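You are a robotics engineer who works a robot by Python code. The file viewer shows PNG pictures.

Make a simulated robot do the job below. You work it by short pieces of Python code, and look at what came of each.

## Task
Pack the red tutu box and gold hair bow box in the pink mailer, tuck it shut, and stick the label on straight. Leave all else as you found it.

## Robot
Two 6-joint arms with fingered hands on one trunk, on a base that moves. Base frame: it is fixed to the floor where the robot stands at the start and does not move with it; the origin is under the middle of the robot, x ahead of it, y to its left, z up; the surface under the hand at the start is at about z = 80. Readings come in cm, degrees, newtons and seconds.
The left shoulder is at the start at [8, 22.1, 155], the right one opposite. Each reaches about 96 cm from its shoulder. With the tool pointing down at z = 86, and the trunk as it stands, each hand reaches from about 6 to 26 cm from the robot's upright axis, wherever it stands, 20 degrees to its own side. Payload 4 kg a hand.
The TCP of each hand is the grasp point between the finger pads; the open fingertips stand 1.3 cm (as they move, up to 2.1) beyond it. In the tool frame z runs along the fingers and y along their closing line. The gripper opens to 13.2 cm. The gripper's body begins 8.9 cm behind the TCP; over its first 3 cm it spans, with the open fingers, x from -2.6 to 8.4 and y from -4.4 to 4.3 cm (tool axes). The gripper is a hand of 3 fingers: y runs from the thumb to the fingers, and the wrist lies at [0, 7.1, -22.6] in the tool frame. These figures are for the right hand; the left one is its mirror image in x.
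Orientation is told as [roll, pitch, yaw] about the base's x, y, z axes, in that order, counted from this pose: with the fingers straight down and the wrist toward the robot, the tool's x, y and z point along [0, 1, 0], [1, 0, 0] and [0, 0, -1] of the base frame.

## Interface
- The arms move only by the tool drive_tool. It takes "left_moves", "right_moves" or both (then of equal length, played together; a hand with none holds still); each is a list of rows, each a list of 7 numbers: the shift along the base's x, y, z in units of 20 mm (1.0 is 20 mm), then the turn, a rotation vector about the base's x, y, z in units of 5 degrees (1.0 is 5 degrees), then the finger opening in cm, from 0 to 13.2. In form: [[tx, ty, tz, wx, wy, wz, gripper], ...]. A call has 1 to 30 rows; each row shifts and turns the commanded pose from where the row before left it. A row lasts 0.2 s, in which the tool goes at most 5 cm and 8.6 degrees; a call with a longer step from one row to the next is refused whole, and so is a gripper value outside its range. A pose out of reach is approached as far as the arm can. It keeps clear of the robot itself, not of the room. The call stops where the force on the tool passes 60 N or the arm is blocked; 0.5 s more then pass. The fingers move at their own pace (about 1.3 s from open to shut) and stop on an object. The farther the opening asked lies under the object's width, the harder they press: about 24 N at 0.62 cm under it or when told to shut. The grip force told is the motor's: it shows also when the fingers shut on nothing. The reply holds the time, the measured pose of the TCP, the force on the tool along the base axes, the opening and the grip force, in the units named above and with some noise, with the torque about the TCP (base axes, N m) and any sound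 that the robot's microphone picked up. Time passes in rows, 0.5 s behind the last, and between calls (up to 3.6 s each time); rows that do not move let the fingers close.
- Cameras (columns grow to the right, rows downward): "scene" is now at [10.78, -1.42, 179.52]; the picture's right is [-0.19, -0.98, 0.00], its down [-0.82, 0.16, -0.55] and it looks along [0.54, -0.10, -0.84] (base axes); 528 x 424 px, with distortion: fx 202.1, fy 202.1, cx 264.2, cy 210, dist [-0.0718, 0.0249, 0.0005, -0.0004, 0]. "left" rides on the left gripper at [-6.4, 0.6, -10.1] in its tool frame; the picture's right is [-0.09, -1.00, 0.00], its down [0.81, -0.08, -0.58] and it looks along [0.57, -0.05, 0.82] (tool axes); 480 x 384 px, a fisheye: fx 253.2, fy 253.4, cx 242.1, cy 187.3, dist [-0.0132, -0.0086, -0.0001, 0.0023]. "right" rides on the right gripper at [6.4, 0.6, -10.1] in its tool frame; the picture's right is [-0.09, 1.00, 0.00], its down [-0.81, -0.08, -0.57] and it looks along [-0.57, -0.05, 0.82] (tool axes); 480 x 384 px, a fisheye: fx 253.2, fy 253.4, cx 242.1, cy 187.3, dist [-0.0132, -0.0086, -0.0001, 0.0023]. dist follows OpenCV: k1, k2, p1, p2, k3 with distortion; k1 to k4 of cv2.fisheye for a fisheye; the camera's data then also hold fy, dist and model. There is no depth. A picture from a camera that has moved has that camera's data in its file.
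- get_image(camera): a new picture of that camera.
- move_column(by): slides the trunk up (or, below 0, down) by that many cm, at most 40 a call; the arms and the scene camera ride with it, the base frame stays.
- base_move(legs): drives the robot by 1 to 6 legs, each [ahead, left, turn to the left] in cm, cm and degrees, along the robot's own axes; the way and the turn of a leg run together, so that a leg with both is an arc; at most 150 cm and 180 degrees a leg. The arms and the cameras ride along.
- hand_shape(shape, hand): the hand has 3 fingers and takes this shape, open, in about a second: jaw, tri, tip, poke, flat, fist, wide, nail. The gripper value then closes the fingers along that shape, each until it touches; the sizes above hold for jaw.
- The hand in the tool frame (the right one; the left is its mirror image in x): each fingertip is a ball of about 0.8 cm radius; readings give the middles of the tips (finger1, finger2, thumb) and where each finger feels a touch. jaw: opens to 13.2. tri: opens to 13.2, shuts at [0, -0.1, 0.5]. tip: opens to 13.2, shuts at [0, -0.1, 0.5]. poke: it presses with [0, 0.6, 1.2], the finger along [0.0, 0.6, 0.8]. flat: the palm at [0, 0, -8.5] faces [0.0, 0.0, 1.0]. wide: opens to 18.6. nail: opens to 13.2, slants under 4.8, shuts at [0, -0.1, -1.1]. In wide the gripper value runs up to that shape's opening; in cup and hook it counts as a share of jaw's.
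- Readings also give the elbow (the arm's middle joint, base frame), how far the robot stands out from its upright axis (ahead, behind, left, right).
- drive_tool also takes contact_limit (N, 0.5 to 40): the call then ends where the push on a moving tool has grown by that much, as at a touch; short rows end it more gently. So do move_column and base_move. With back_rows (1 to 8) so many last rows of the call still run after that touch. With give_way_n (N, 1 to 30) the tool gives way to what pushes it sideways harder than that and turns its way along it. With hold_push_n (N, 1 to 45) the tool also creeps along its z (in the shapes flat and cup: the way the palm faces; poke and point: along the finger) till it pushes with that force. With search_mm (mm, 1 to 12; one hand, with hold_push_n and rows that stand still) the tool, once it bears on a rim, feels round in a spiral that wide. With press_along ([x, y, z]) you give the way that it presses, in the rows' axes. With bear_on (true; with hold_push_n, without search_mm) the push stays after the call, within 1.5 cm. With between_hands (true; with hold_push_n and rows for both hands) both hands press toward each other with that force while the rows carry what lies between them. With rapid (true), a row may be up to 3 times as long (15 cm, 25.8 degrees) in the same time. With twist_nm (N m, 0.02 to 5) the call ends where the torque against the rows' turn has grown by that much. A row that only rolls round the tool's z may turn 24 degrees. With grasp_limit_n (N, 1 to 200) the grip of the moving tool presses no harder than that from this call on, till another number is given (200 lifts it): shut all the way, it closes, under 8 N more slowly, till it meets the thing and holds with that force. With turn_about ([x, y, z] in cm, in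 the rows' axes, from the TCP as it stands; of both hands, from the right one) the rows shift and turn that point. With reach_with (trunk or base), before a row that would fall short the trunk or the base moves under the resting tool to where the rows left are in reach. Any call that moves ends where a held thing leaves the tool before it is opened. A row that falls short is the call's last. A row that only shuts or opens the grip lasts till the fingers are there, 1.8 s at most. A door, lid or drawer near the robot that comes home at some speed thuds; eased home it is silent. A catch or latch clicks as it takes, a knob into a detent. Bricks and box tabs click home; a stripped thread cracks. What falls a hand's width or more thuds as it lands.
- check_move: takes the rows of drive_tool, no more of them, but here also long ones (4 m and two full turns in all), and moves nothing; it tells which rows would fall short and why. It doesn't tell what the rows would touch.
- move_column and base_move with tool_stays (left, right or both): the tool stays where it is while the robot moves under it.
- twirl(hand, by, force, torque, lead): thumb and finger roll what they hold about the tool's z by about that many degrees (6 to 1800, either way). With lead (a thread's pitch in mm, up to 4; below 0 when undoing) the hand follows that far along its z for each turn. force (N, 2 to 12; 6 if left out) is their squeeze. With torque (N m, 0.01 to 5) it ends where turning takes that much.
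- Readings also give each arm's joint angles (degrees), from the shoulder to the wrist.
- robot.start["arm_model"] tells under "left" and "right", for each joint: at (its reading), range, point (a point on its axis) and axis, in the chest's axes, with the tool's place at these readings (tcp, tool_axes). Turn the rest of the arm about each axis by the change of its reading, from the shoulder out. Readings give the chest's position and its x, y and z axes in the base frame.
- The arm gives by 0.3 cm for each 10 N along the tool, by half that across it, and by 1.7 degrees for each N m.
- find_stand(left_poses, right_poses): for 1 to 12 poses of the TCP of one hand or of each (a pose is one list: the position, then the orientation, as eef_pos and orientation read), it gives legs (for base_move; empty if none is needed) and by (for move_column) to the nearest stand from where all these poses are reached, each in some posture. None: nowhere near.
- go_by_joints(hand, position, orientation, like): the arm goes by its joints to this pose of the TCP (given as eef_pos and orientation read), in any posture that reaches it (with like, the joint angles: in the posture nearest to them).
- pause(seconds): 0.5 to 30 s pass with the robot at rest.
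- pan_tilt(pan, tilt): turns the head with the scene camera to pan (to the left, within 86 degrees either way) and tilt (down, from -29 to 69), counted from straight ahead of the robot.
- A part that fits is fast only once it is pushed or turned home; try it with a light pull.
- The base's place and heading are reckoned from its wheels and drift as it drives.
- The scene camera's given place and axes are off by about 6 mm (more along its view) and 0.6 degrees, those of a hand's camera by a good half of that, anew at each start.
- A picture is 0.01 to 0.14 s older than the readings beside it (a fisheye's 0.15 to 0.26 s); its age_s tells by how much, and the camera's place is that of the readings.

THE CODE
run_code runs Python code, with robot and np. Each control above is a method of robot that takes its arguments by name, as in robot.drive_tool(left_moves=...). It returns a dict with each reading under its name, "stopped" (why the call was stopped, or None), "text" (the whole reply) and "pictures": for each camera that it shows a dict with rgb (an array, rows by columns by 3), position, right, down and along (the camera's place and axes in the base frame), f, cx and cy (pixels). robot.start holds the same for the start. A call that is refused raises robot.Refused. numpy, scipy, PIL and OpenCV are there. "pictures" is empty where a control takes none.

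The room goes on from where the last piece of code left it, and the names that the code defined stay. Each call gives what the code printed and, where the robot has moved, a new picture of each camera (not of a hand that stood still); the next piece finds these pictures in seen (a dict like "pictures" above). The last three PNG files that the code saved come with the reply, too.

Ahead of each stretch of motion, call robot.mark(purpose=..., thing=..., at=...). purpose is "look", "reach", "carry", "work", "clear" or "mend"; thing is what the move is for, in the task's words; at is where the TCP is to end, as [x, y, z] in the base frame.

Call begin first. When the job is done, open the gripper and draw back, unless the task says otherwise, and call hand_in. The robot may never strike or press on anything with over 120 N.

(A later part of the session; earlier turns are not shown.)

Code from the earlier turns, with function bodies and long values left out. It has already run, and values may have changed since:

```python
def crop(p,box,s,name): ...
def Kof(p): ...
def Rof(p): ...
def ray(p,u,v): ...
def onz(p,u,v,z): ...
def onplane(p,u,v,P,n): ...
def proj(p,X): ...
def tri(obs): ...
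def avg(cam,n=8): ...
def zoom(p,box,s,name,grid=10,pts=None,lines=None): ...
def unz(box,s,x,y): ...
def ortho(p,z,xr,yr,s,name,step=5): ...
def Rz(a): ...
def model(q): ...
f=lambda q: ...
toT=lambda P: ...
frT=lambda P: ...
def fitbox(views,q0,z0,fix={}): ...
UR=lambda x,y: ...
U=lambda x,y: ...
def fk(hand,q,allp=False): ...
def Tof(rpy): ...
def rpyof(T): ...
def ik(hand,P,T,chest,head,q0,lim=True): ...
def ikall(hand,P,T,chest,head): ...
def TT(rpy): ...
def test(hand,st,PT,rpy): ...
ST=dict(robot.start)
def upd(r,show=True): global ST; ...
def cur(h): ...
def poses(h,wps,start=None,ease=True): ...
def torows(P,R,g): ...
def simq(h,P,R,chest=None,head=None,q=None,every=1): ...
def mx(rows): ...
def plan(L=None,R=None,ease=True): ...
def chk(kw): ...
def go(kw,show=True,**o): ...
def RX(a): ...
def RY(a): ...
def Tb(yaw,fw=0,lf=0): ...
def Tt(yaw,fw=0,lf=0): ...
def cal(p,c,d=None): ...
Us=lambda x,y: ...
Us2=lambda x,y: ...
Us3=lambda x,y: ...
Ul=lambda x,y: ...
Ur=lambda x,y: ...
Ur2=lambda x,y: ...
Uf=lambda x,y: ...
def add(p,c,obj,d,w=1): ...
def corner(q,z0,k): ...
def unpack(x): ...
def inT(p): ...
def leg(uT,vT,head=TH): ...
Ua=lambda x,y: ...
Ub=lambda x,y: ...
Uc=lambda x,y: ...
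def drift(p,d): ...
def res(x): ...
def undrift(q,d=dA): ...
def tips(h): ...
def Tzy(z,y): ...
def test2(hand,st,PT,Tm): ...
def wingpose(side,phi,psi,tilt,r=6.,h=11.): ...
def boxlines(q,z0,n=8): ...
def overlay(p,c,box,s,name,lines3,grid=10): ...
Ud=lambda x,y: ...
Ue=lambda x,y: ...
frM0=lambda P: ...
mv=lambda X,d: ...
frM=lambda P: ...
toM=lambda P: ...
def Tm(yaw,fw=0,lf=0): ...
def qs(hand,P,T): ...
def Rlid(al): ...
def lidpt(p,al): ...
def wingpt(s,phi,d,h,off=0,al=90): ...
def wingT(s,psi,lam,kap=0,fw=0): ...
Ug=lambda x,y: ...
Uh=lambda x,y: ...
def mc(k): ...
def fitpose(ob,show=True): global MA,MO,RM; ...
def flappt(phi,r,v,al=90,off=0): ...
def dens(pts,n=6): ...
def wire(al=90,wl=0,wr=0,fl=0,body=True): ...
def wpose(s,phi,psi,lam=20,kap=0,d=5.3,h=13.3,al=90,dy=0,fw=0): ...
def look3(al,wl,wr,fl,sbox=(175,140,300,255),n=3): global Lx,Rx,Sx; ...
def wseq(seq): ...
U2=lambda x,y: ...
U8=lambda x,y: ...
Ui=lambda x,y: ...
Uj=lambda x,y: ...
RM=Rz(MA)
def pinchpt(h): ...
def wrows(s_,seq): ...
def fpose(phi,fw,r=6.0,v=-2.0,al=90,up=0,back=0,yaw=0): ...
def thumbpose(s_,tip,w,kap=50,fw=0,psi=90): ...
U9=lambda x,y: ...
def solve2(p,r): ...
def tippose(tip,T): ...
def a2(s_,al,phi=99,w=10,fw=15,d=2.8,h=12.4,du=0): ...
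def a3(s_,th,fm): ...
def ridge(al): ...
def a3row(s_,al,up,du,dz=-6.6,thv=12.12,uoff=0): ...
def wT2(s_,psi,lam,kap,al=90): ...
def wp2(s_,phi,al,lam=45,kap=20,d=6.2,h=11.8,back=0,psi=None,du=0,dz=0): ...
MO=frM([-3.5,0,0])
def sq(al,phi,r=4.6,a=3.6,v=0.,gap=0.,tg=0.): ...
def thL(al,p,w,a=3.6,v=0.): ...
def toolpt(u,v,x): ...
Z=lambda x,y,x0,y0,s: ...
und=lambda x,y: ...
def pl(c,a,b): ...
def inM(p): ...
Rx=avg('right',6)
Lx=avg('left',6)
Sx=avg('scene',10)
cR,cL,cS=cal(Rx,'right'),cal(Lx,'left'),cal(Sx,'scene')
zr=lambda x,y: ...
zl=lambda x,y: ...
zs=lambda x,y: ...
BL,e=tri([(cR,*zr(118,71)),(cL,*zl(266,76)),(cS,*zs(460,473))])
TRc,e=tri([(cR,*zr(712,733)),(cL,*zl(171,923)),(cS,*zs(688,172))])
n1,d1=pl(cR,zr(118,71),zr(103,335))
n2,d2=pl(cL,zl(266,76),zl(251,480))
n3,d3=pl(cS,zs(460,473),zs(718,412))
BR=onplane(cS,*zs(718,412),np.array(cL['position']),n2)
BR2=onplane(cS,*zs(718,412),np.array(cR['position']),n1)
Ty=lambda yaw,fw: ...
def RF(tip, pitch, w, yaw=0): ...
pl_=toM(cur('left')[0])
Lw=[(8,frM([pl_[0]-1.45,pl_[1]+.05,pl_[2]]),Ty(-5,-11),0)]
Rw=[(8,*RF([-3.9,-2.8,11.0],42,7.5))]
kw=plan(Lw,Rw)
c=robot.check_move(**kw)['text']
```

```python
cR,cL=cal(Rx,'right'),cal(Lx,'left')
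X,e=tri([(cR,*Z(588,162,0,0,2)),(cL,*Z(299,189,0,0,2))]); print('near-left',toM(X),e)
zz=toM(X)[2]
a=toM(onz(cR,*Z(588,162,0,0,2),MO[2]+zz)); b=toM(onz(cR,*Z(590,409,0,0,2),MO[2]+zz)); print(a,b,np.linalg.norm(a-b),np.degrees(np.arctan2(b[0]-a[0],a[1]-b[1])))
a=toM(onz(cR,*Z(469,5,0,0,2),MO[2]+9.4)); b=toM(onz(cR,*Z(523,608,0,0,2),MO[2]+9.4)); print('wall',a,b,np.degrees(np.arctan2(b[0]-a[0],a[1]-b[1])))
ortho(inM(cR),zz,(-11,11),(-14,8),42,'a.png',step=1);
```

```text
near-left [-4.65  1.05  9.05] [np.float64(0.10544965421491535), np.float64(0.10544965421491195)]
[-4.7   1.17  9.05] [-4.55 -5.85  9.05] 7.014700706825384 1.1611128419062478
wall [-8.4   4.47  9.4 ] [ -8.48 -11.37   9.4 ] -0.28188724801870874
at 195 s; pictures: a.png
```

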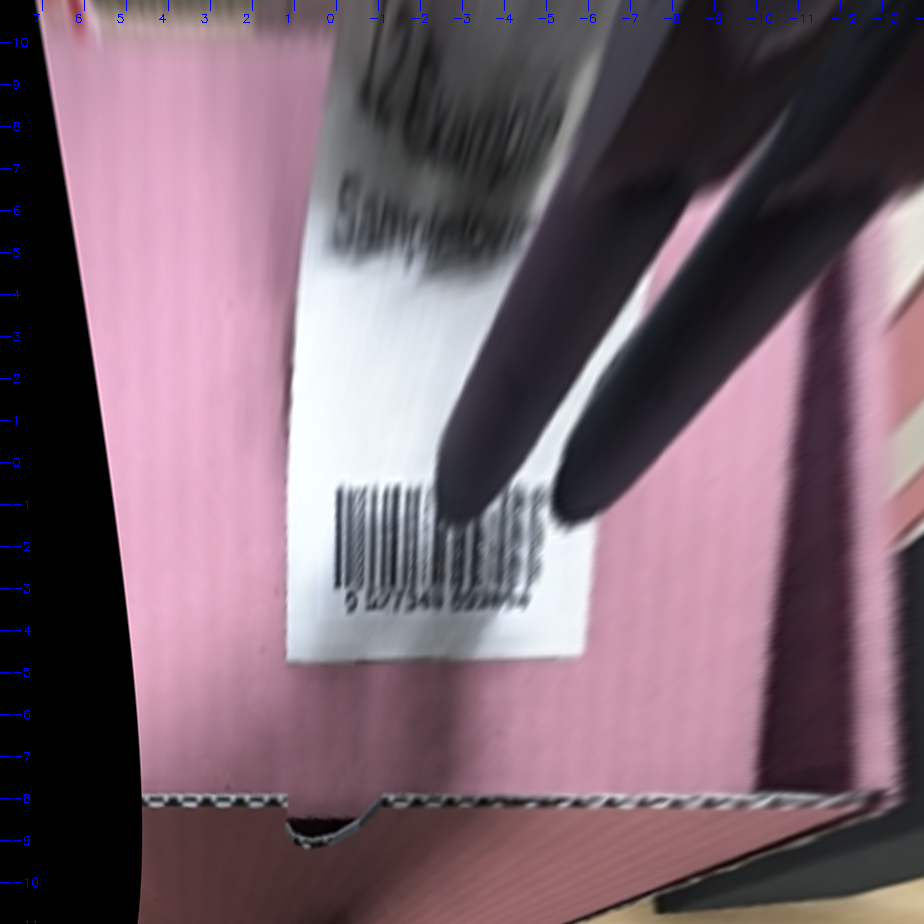

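```python
s=RM@np.array([.4,.05,-.5])
R=[[float(x) for x in np.r_[s/2/2,0,0,0,7.5]]]*2+[[0,0,0,0,0,0,7.5]]*6
robot.mark(purpose='work',thing='label',at=list(map(float,cur('right')[0]+RM@np.array([.4,0,-1.1]))))
r=go({'right_moves':R},hold_push_n=11,press_along=[0,0,-1],bear_on=True,grasp_limit_n=40)
print(toM(tips('left')),toM(tips('right')),ST['right_fingertips'])
look3(None,0,0,0,sbox=(195,175,300,280))
ortho(inM(cal(Lx,'left')),8.9,(-11,11),(-14,8),42,'c.png',step=1);
```

```text
t 197.3 stopped: None
  left T [71.37 27.45 93.17] rpyT [  0.1 -10.9 175.6] F [-0.04  0.81  0.2 ] w 0.0 g 3.2 q [ -21.   36.   45.  -10.  -53. -159.]
  right T [62.54 26.71 86.  ] rpyT [  0.5 -48.7   0.1] F [-4.83 -0.83  8.5 ] w 7.58 g 4.9 q [-31.   9.  68.  -4. -70.  32.]
  left_mean force: [0.29, 0.4, 0.01] | left_touch: [[-0.82, 0.14, 0.45], [1.05, -0.09, 0.3], [0.11, -0.06, 0.5]] | right_mean force: [-3.11, 0.15, 6.5] | right_still pressing with: 11 | right_touch: [[1.27, 4.46, 0.87], [-1.09, 4.51, 0.93], [0.04, -4.0, 0.87]] | right joints allow a turn about the tool's z of: [100.0, -220.0] | robot x, y, heading: [10.8, 25.91, -9.7] | chest position: [10.97, 25.5, 153.89]
[[ 1.33 -0.86 12.9 ]
 [ 1.09 -3.33 12.91]
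 [ 2.53 -2.17 12.88]] [[-3.37 -1.54  9.5 ]
 [-3.35 -4.01  9.5 ]
 [-9.62 -2.63  2.45]] [[1.21, 4.92, 0.48], [-1.26, 4.95, 0.49], [0.04, -4.49, 0.43]]
at 197 s; pictures: scene, right, a.png, b.png, c.png
```

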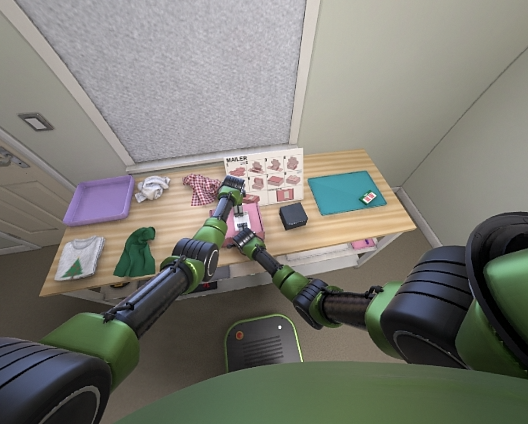

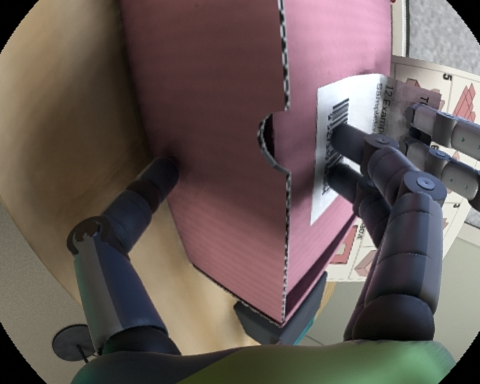

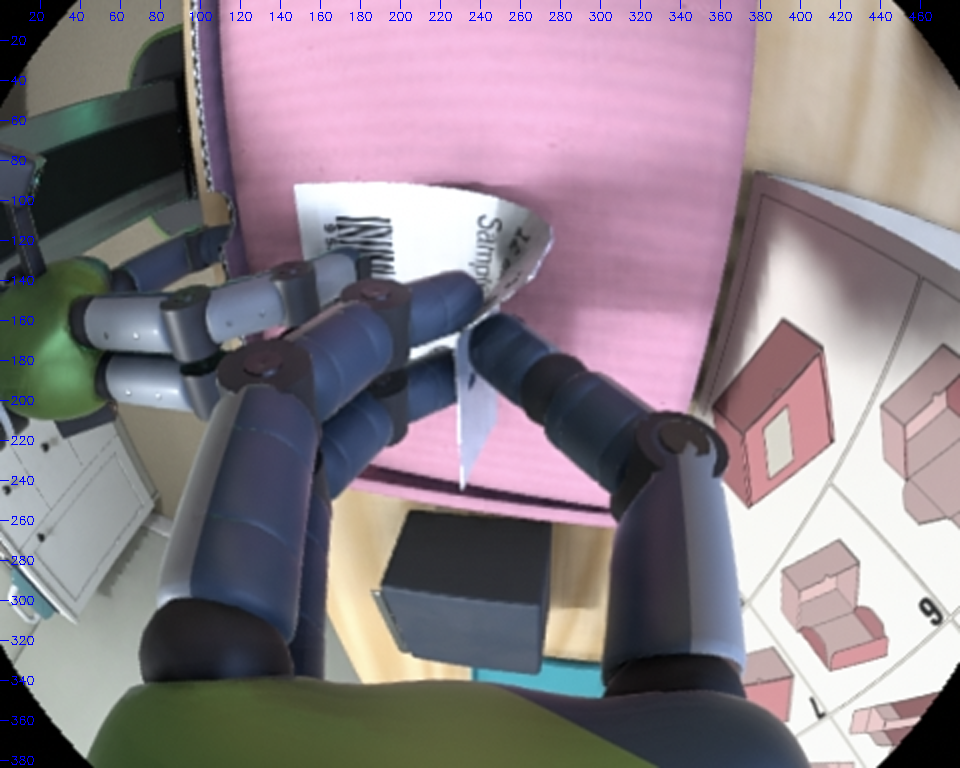

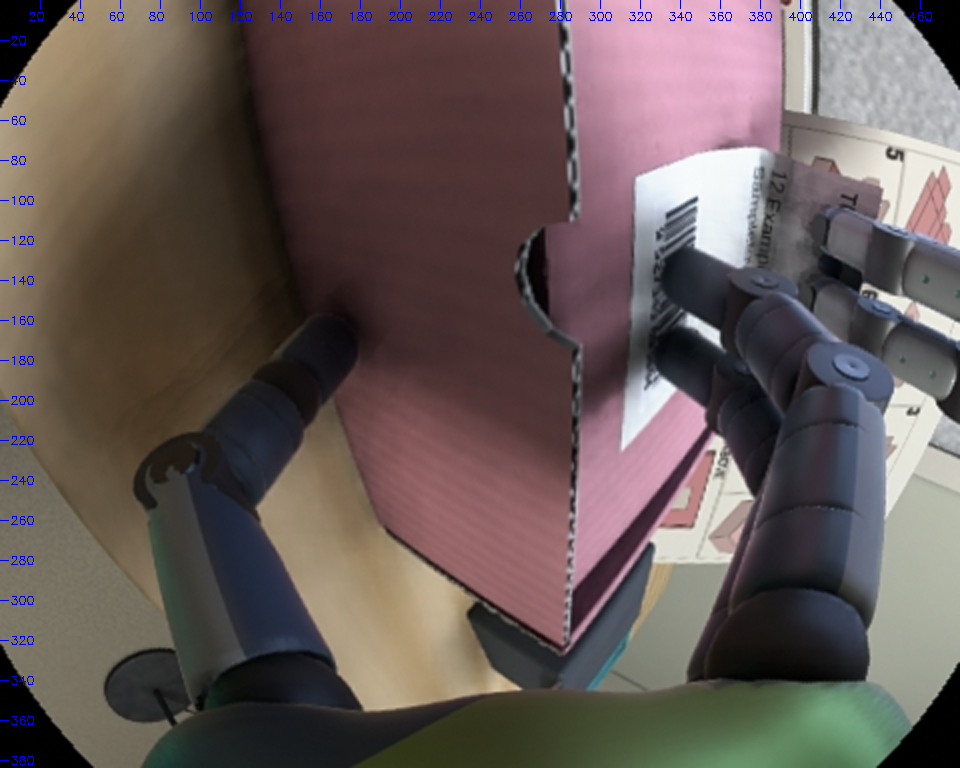

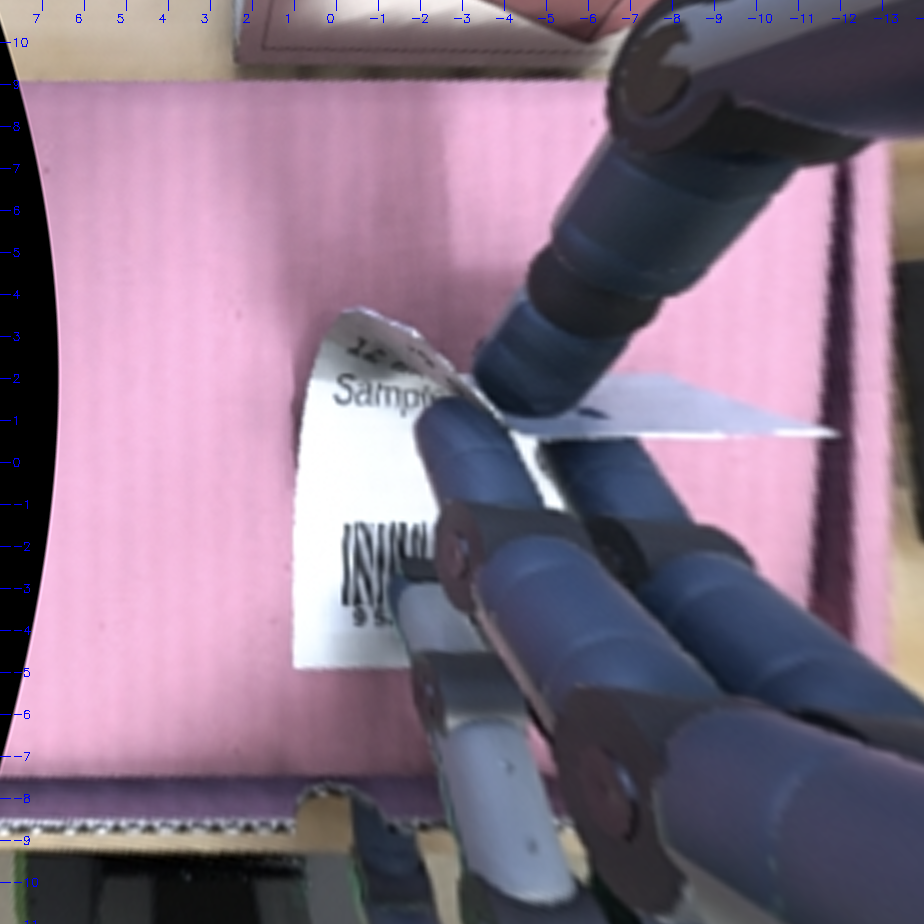

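```python
robot.mark(purpose='clear',thing='label',at=list(map(float,cur('left')[0])))
r=go({'left_moves':[[0,0,0,0,0,0,2.6]]},grasp_limit_n=20)
print(toM(tips('left')),toM(tips('right')))
look3(None,0,0,0,sbox=(195,175,300,280))
ortho(inM(cal(Lx,'left')),8.9,(-11,11),(-14,8),42,'c.png',step=1);
```

```text
t 200.0 stopped: None
  left T [71.35 27.4  93.19] rpyT [  0.1 -10.9 175.6] F [-0.03 -0.41  0.6 ] w 2.75 g 0.0 q [ -21.   36.   45.  -10.  -53. -159.]
  right T [62.72 26.66 85.81] rpyT [  0.6 -48.7   0. ] F [-4.46 -0.05 11.5 ] w 7.55 g 3.7 q [-31.   9.  68.  -4. -69.  32.]
  left_mean force: [0.22, 0.47, 0.01] | left_touch: [-, -, [0.09, -1.4, 0.39]] | right_mean force: [-4.39, -0.36, 10.01] | right_still pressing with: 11 | right_touch: [[1.24, 4.59, 0.89], [-1.06, 4.59, 0.83], [0.01, -3.98, 0.93]] | left joints allow a turn about the tool's z of: [10.0, -40.0] | robot x, y, heading: [10.8, 25.91, -9.7] | chest position: [10.94, 25.48, 153.89]
[[-0.14 -0.81 13.22]
 [-0.43 -3.15 13.14]
 [ 3.99 -2.37 12.52]] [[-3.03 -1.63  9.35]
 [-3.2  -4.05  9.41]
 [-9.32 -2.67  2.34]]
at 200 s; pictures: scene, left, a.png, b.png, c.png
```

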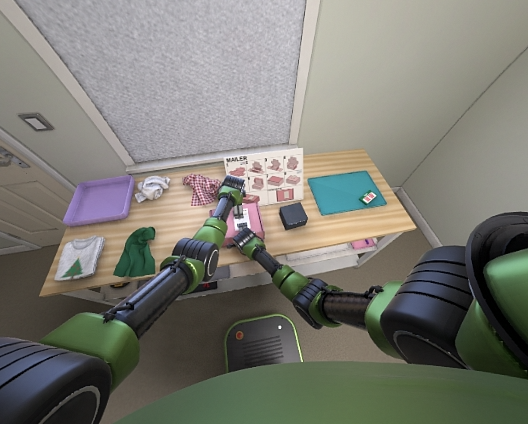

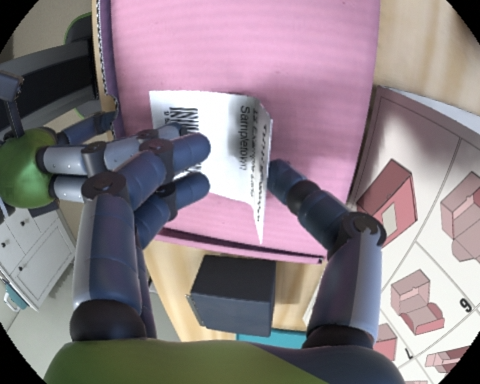

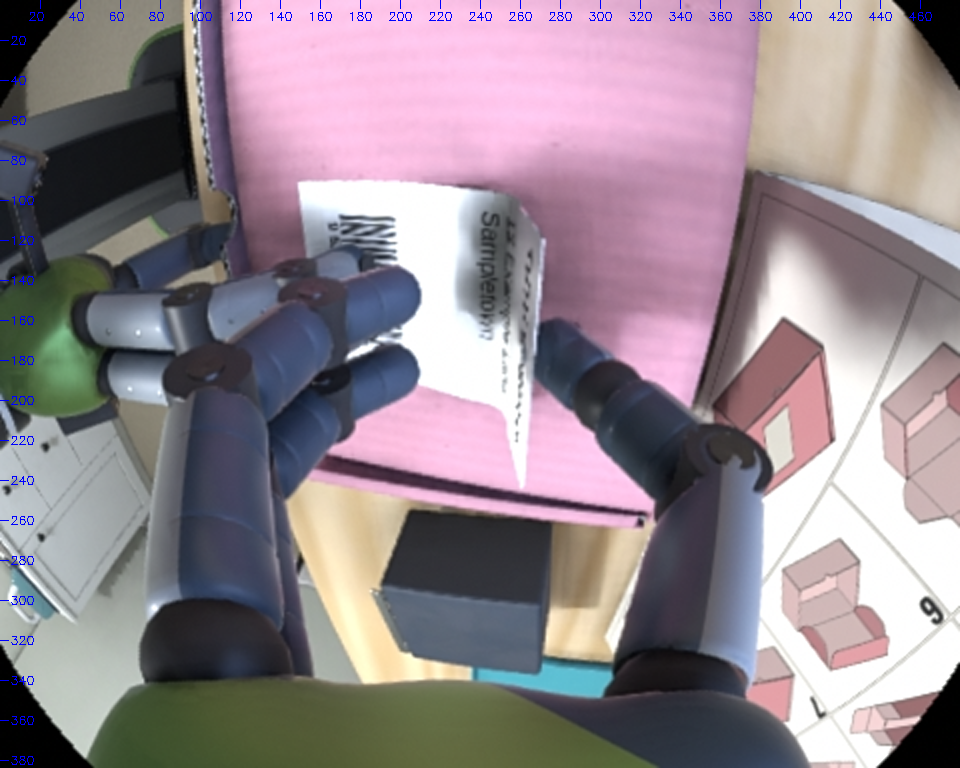

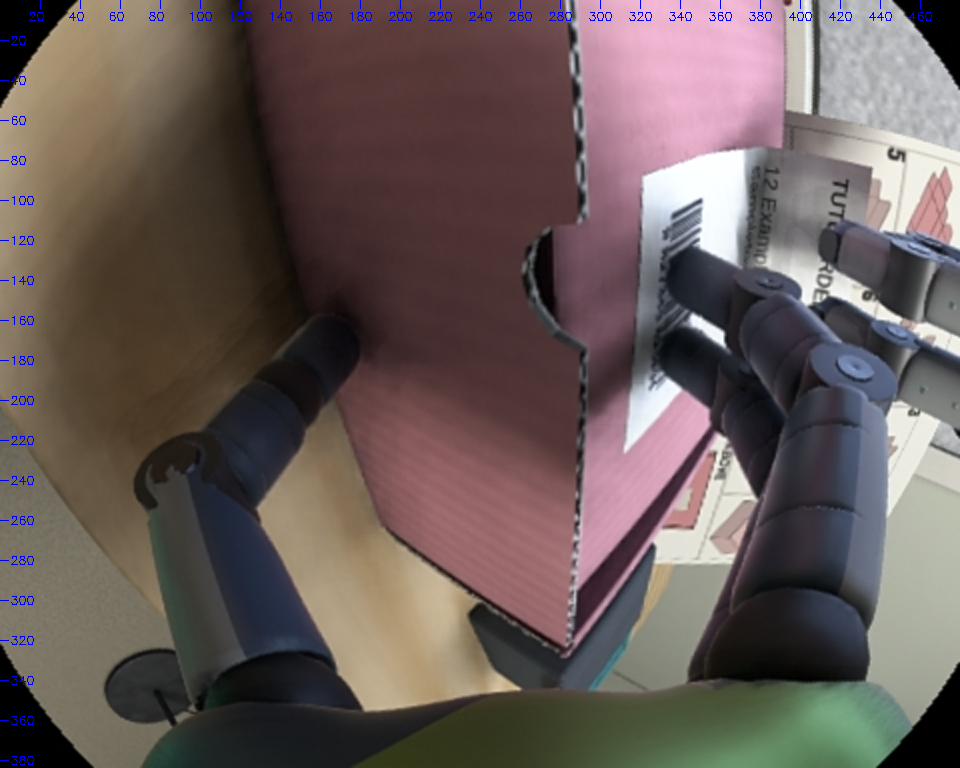

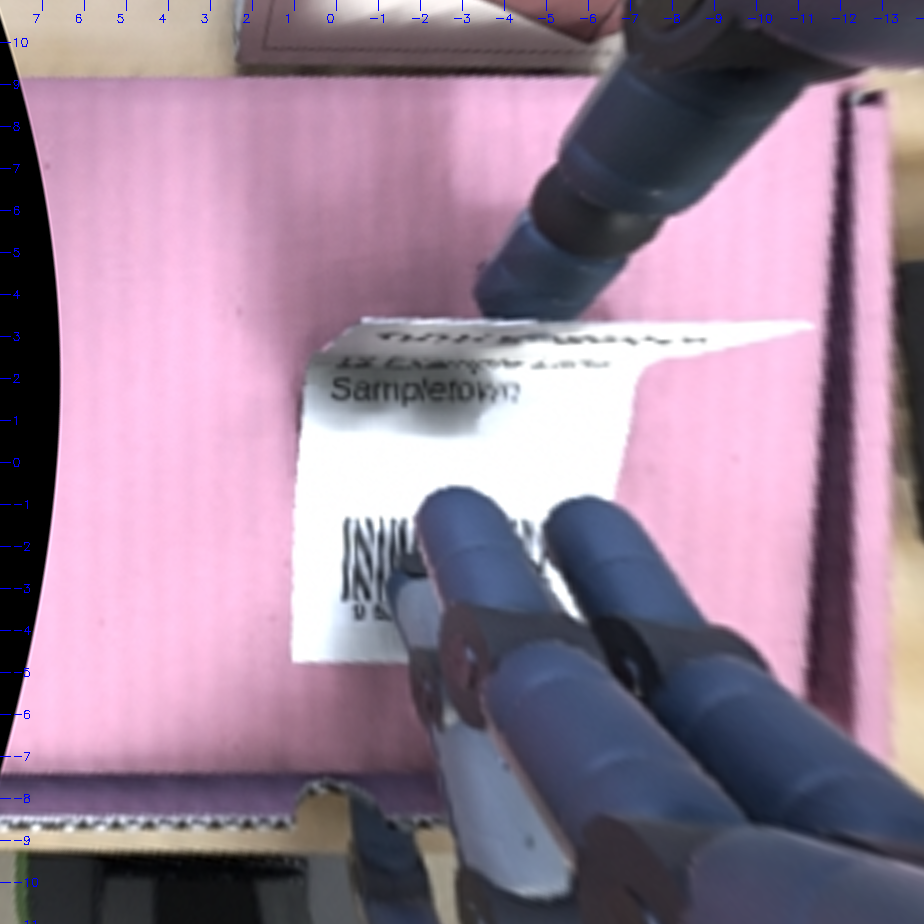

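```python
PL,TL,_=cur('left'); pl_=toM(PL)
Lw=[(7,frM(pl_+[1.9,-.2,1.8]),Ty(-3,-7),2.6)]
kw=plan(Lw,None)
robot.mark(purpose='clear',thing='label',at=list(map(float,Lw[-1][1])))
r=go(kw,contact_limit=2.5)
print(toM(tips('left')),toM(tips('right')))
look3(None,0,0,0,sbox=(195,175,300,280))
ortho(inM(cal(Lx,'left')),9.0,(-11,11),(-14,8),42,'c.png',step=1);
```

```text
t 201.6 stopped: stopped in row 5 (left hand): the force on the tool changed by as much as was asked; the commanded pose now lies on the row's line, as far along as the tool got
  left T [72.31 27.44 93.82] rpyT [  0.3  -9.1 176.5] F [ 0.02 -0.1   0.8 ] w 2.83 g 0.0 q [ -21.   36.   47.  -11.  -53. -158.]
  right T [62.98 26.74 85.89] rpyT [  0.6 -48.8  -0. ] F [ 2.04 -0.67  9.7 ] w 7.55 g 5.4 q [-31.   9.  68.  -4. -69.  32.]
  left_touch: [-, -, [-0.01, -1.64, -0.22]] | right_still pressing with: 11 | right_touch: [[1.1, 4.72, 0.89], [-1.14, 4.69, 0.86], [-0.06, -3.73, 1.03]] | left joints allow a turn about the tool's z of: [10.0, -40.0] | robot x, y, heading: [10.81, 25.91, -9.7] | chest position: [11.12, 25.42, 153.86] | stopped in row 5 (left hand): the force on the tool changed by as much as was asked; the commanded pose now lies on the row's line, as far along as the tool got
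[[ 0.8  -0.82 13.78]
 [ 0.55 -3.17 13.71]
 [ 5.11 -2.27 13.2 ]] [[-2.8  -1.52  9.62]
 [-2.86 -3.95  9.62]
 [-9.06 -2.59  2.47]]
at 202 s; pictures: scene, left, a.png, b.png, c.png
```

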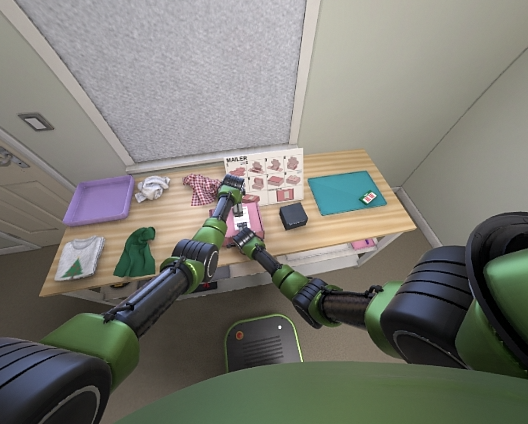

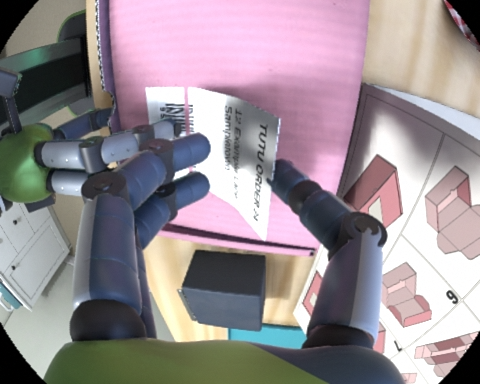

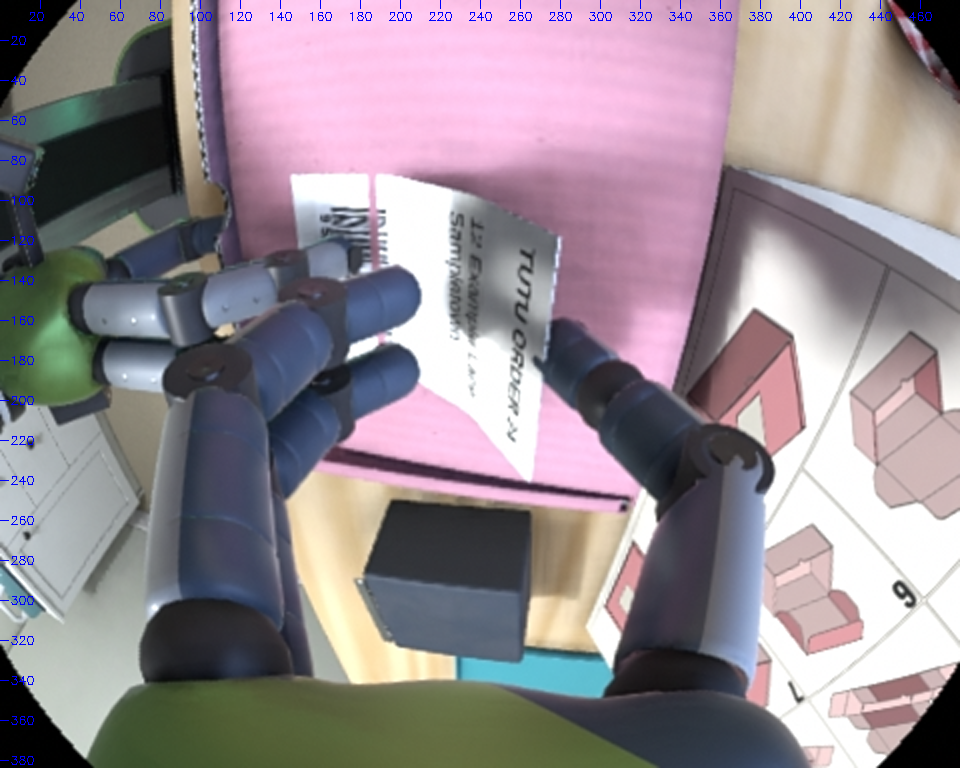

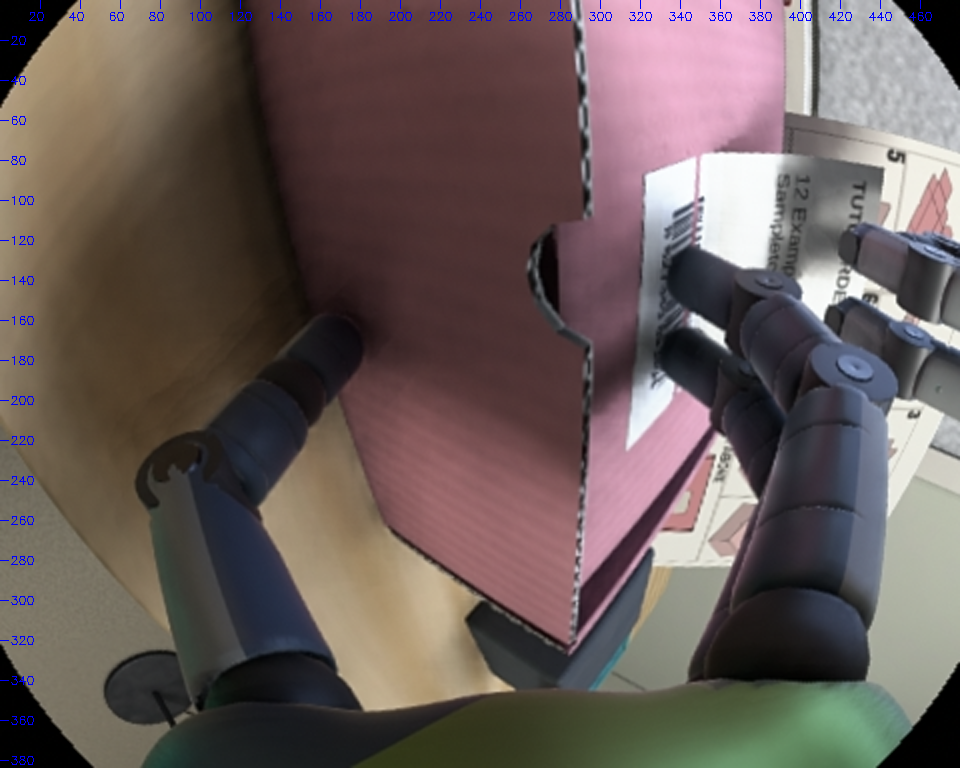

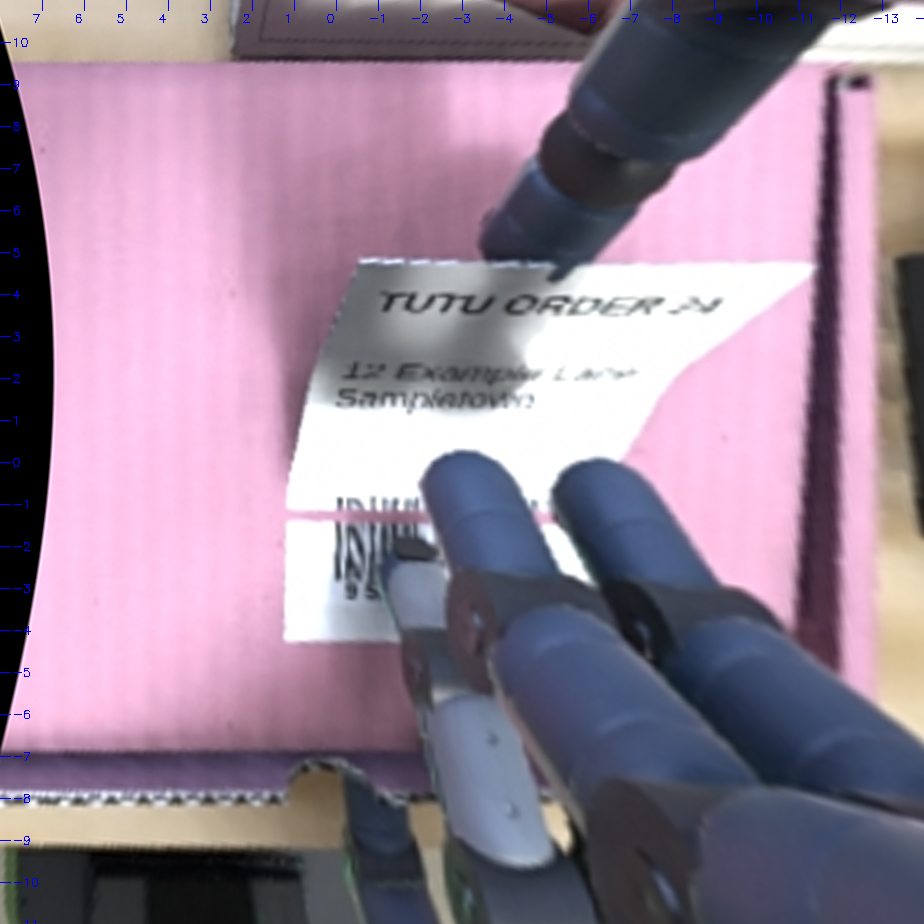

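```python
PL,TL,_=cur('left'); pl_=toM(PL); print(pl_)
Lw=[(6,frM([4.1,-2.3,12.65]),Ty(0,5),2.6),(12,frM([6.0,-2.35,13.1]),Ty(0,7),2.6)]
kw=plan(Lw,None,ease=False); print(mx(kw['left_moves']),robot.check_move(**kw)['text'][:60])
robot.mark(purpose='clear',thing='label',at=list(map(float,Lw[-1][1])))
r=go(kw,contact_limit=7)
print(toM(tips('left')),toM(tips('right')))
look3(None,0,0,0,sbox=(195,175,300,280))
ortho(inM(cal(Lx,'left')),9.1,(-11,11),(-14,8),42,'c.png',step=1);
```

```text
[ 2.8  -2.11 13.93]
(np.float64(0.38), np.float64(2.46)) every row is in reach
left fingertips at the last pose, as n
t 206.0 stopped: None
  left T [75.38 27.11 92.99] rpyT [  -0.4    7.2 -178.9] F [ 0.07 -0.39 -0.6 ] w 2.59 g 0.0 q [ -23.   31.   50.  -29.  -40. -140.]
  right T [62.78 26.7  85.65] rpyT [  0.4 -48.7   0.2] F [-1.02  0.64 10.2 ] w 7.65 g 4.8 q [-31.   9.  67.  -5. -69.  32.]
  right_still pressing with: 11 | right_touch: [[1.17, 4.8, 0.88], [-1.06, 4.97, 0.86], [-0.04, -3.73, 1.01]] | left joints allow a turn about the tool's z of: [10.0, -50.0] | robot x, y, heading: [10.8, 25.91, -9.7] | chest position: [10.9, 25.41, 153.95]
[[ 3.89 -1.35 12.39]
 [ 3.86 -3.71 12.26]
 [ 8.19 -2.48 12.98]] [[-2.86 -1.55  9.48]
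 [-2.82 -3.98  9.47]
 [-9.26 -2.72  2.3 ]]
at 206 s; pictures: scene, left, a.png, b.png, c.png
```

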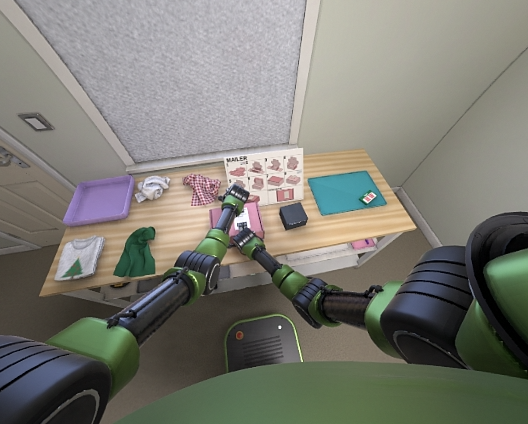

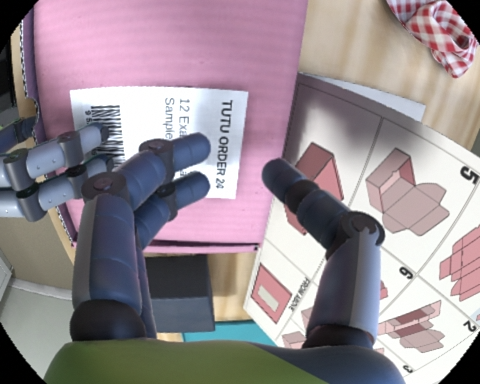

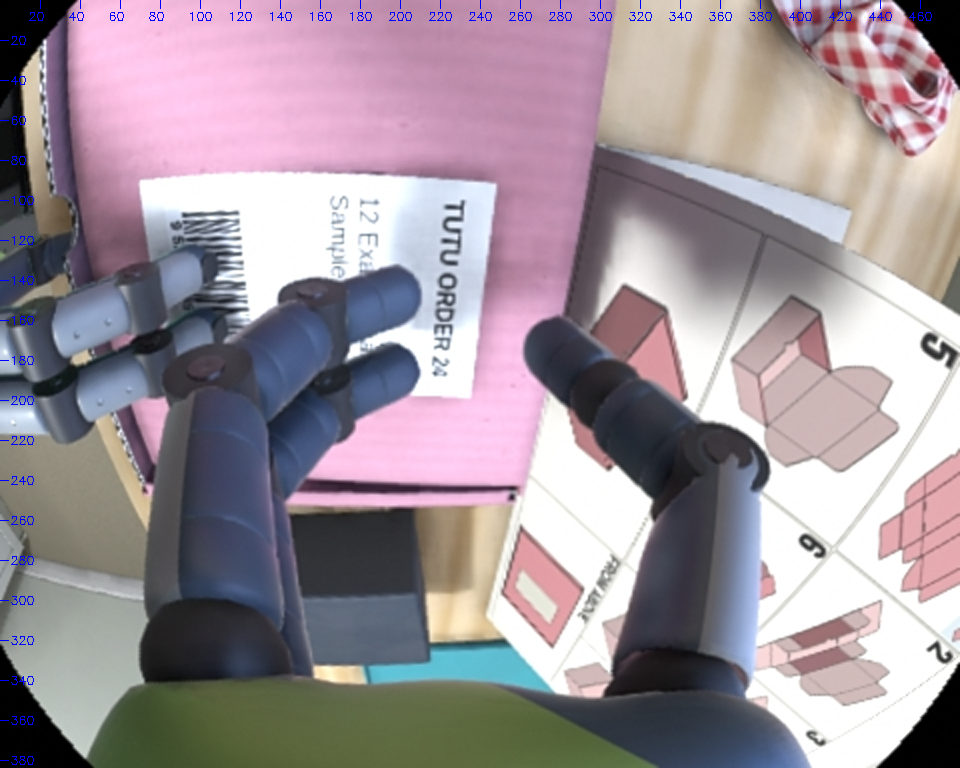

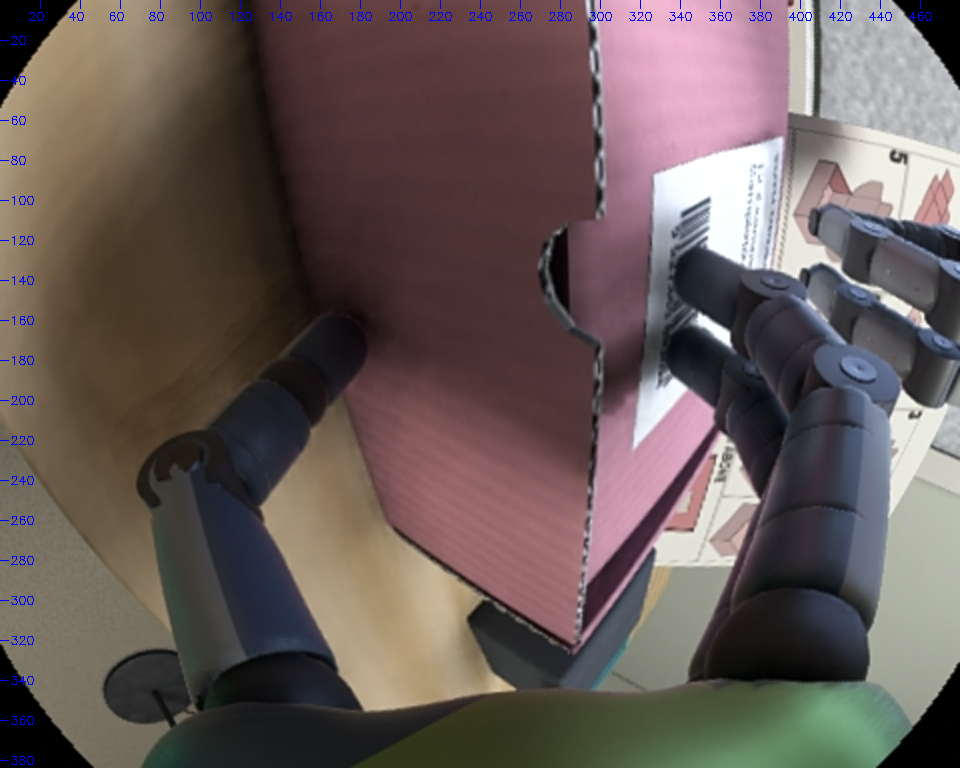

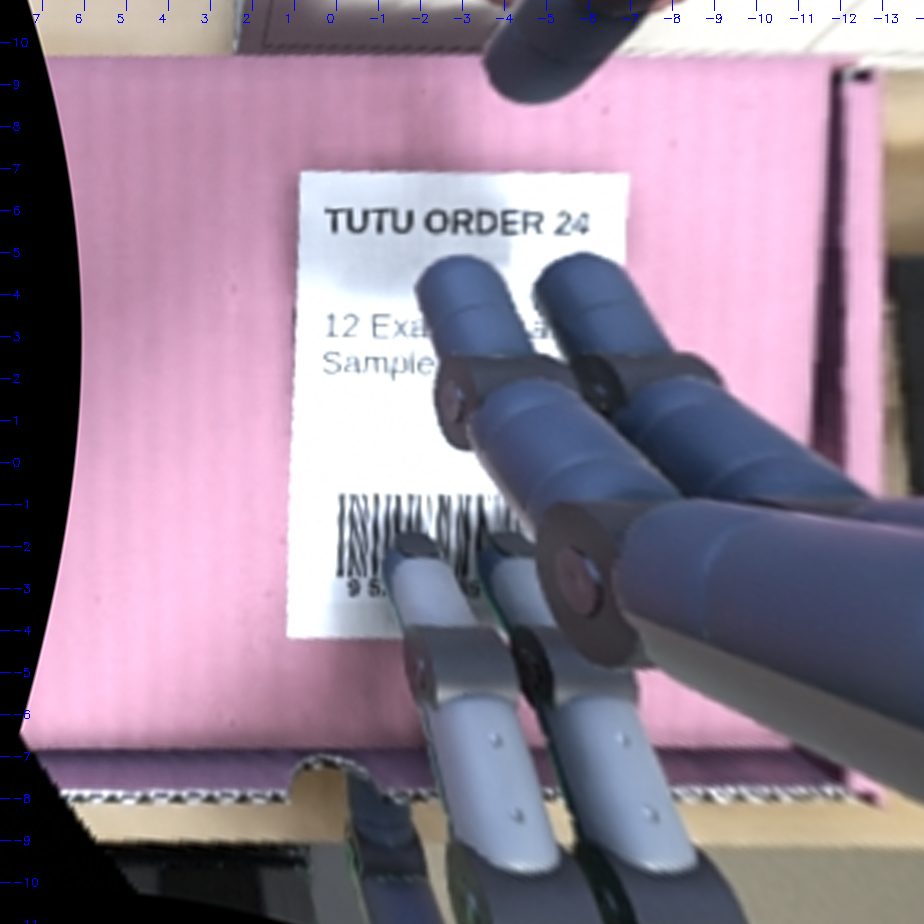

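```python
def LF(tip,lean=8,w=2.6):
    T=Tb(180,lean); return frM(np.array(tip,float)-T@np.array([0,w/2+.85,.5])),RM@T,w
lz=lambda u:9.95+.08*(u-1.3)
Lw=[(6,*LF([1.4,-2.9,lz(1.4)+.45]))]
kw=plan(Lw,None)
path=[(4,[1.4,-.9]),(9,[6.3,-.9]),(7,[6.3,-4.95]),(9,[1.4,-4.95])]
def rubrows(p0,path,g=2.6):
    rows=[];p0=np.array(p0,float)
    for n,p in path:
        p=np.array(p,float); d=(p-p0)/n; s=RM@np.array([d[0],d[1],.08*d[0]])
        rows+=[[float(x) for x in np.r_[s/2,0,0,0,g]]]*n; p0=p
    return rows
rub1=rubrows([1.4,-2.9],path)
print(robot.check_move(left_moves=kw['left_moves']+rubrows([1.4,-2.9],[(2,[1.4,-.9]),(3,[6.3,-.9]),(3,[6.3,-4.95]),(3,[1.4,-4.95])]))['text'][:400])
```

```text
every row is in reach
left fingertips at the last pose, as now bent (base frame): [[74.3, 13.6, 90.3], [74.0, 11.2, 90.3], [78.4, 11.7, 91.0]]
at 206 s; pictures: scene
```

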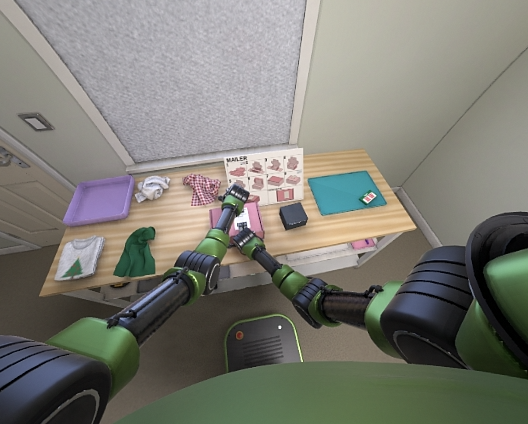

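```python
robot.mark(purpose='reach',thing='label',at=list(map(float,Lw[-1][1])))
r=go(kw,show=False)
rows=[[0,0,0,0,0,0,2.6]]*6+rubrows([1.4,-2.9],[(11,[6.2,-2.9])])
robot.mark(purpose='work',thing='label',at=list(map(float,LF([6.2,-2.9,lz(6.2)])[0])))
r=go({'left_moves':rows},hold_push_n=10,press_along=[0,0,-1],grasp_limit_n=40)
print(toM(tips('left')),toM(tips('right')))
look3(None,0,0,0,sbox=(195,175,300,280))
ortho(inM(cal(Lx,'left')),9.1,(-11,11),(-14,8),42,'c.png',step=1);
```

```text
t 211.6 stopped: None
  left T [77.81 26.76 90.89] rpyT [   0.4    7.9 -179.3] F [-4.77  0.6   9.2 ] w 2.67 g 0.0 q [ -23.   40.   30.  -37.  -29. -130.]
  right T [62.79 26.71 85.64] rpyT [  0.5 -48.7   0.1] F [ 1.53 -0.04 11.2 ] w 7.62 g 5.2 q [-31.  10.  67.  -4. -69.  32.]
  left_touch: [[-1.3, 2.09, 1.37], [0.97, 1.94, 1.35], -] | right_still pressing with: 11 | right_touch: [[1.23, 4.95, 0.95], [-1.12, 4.79, 0.87], [0.0, -3.73, 1.0]] | left joints allow a turn about the tool's z of: [20.0, -10.0] | robot x, y, heading: [10.8, 25.91, -9.7] | chest position: [10.75, 25.35, 153.92]
[[ 6.15 -1.62 10.16]
 [ 6.28 -4.08 10.16]
 [10.62 -2.88 10.91]] [[-2.89 -1.58  9.37]
 [-2.81 -3.97  9.46]
 [-9.26 -2.7   2.29]]
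at 212 s; pictures: scene, left, a.png, b.png, c.png
```

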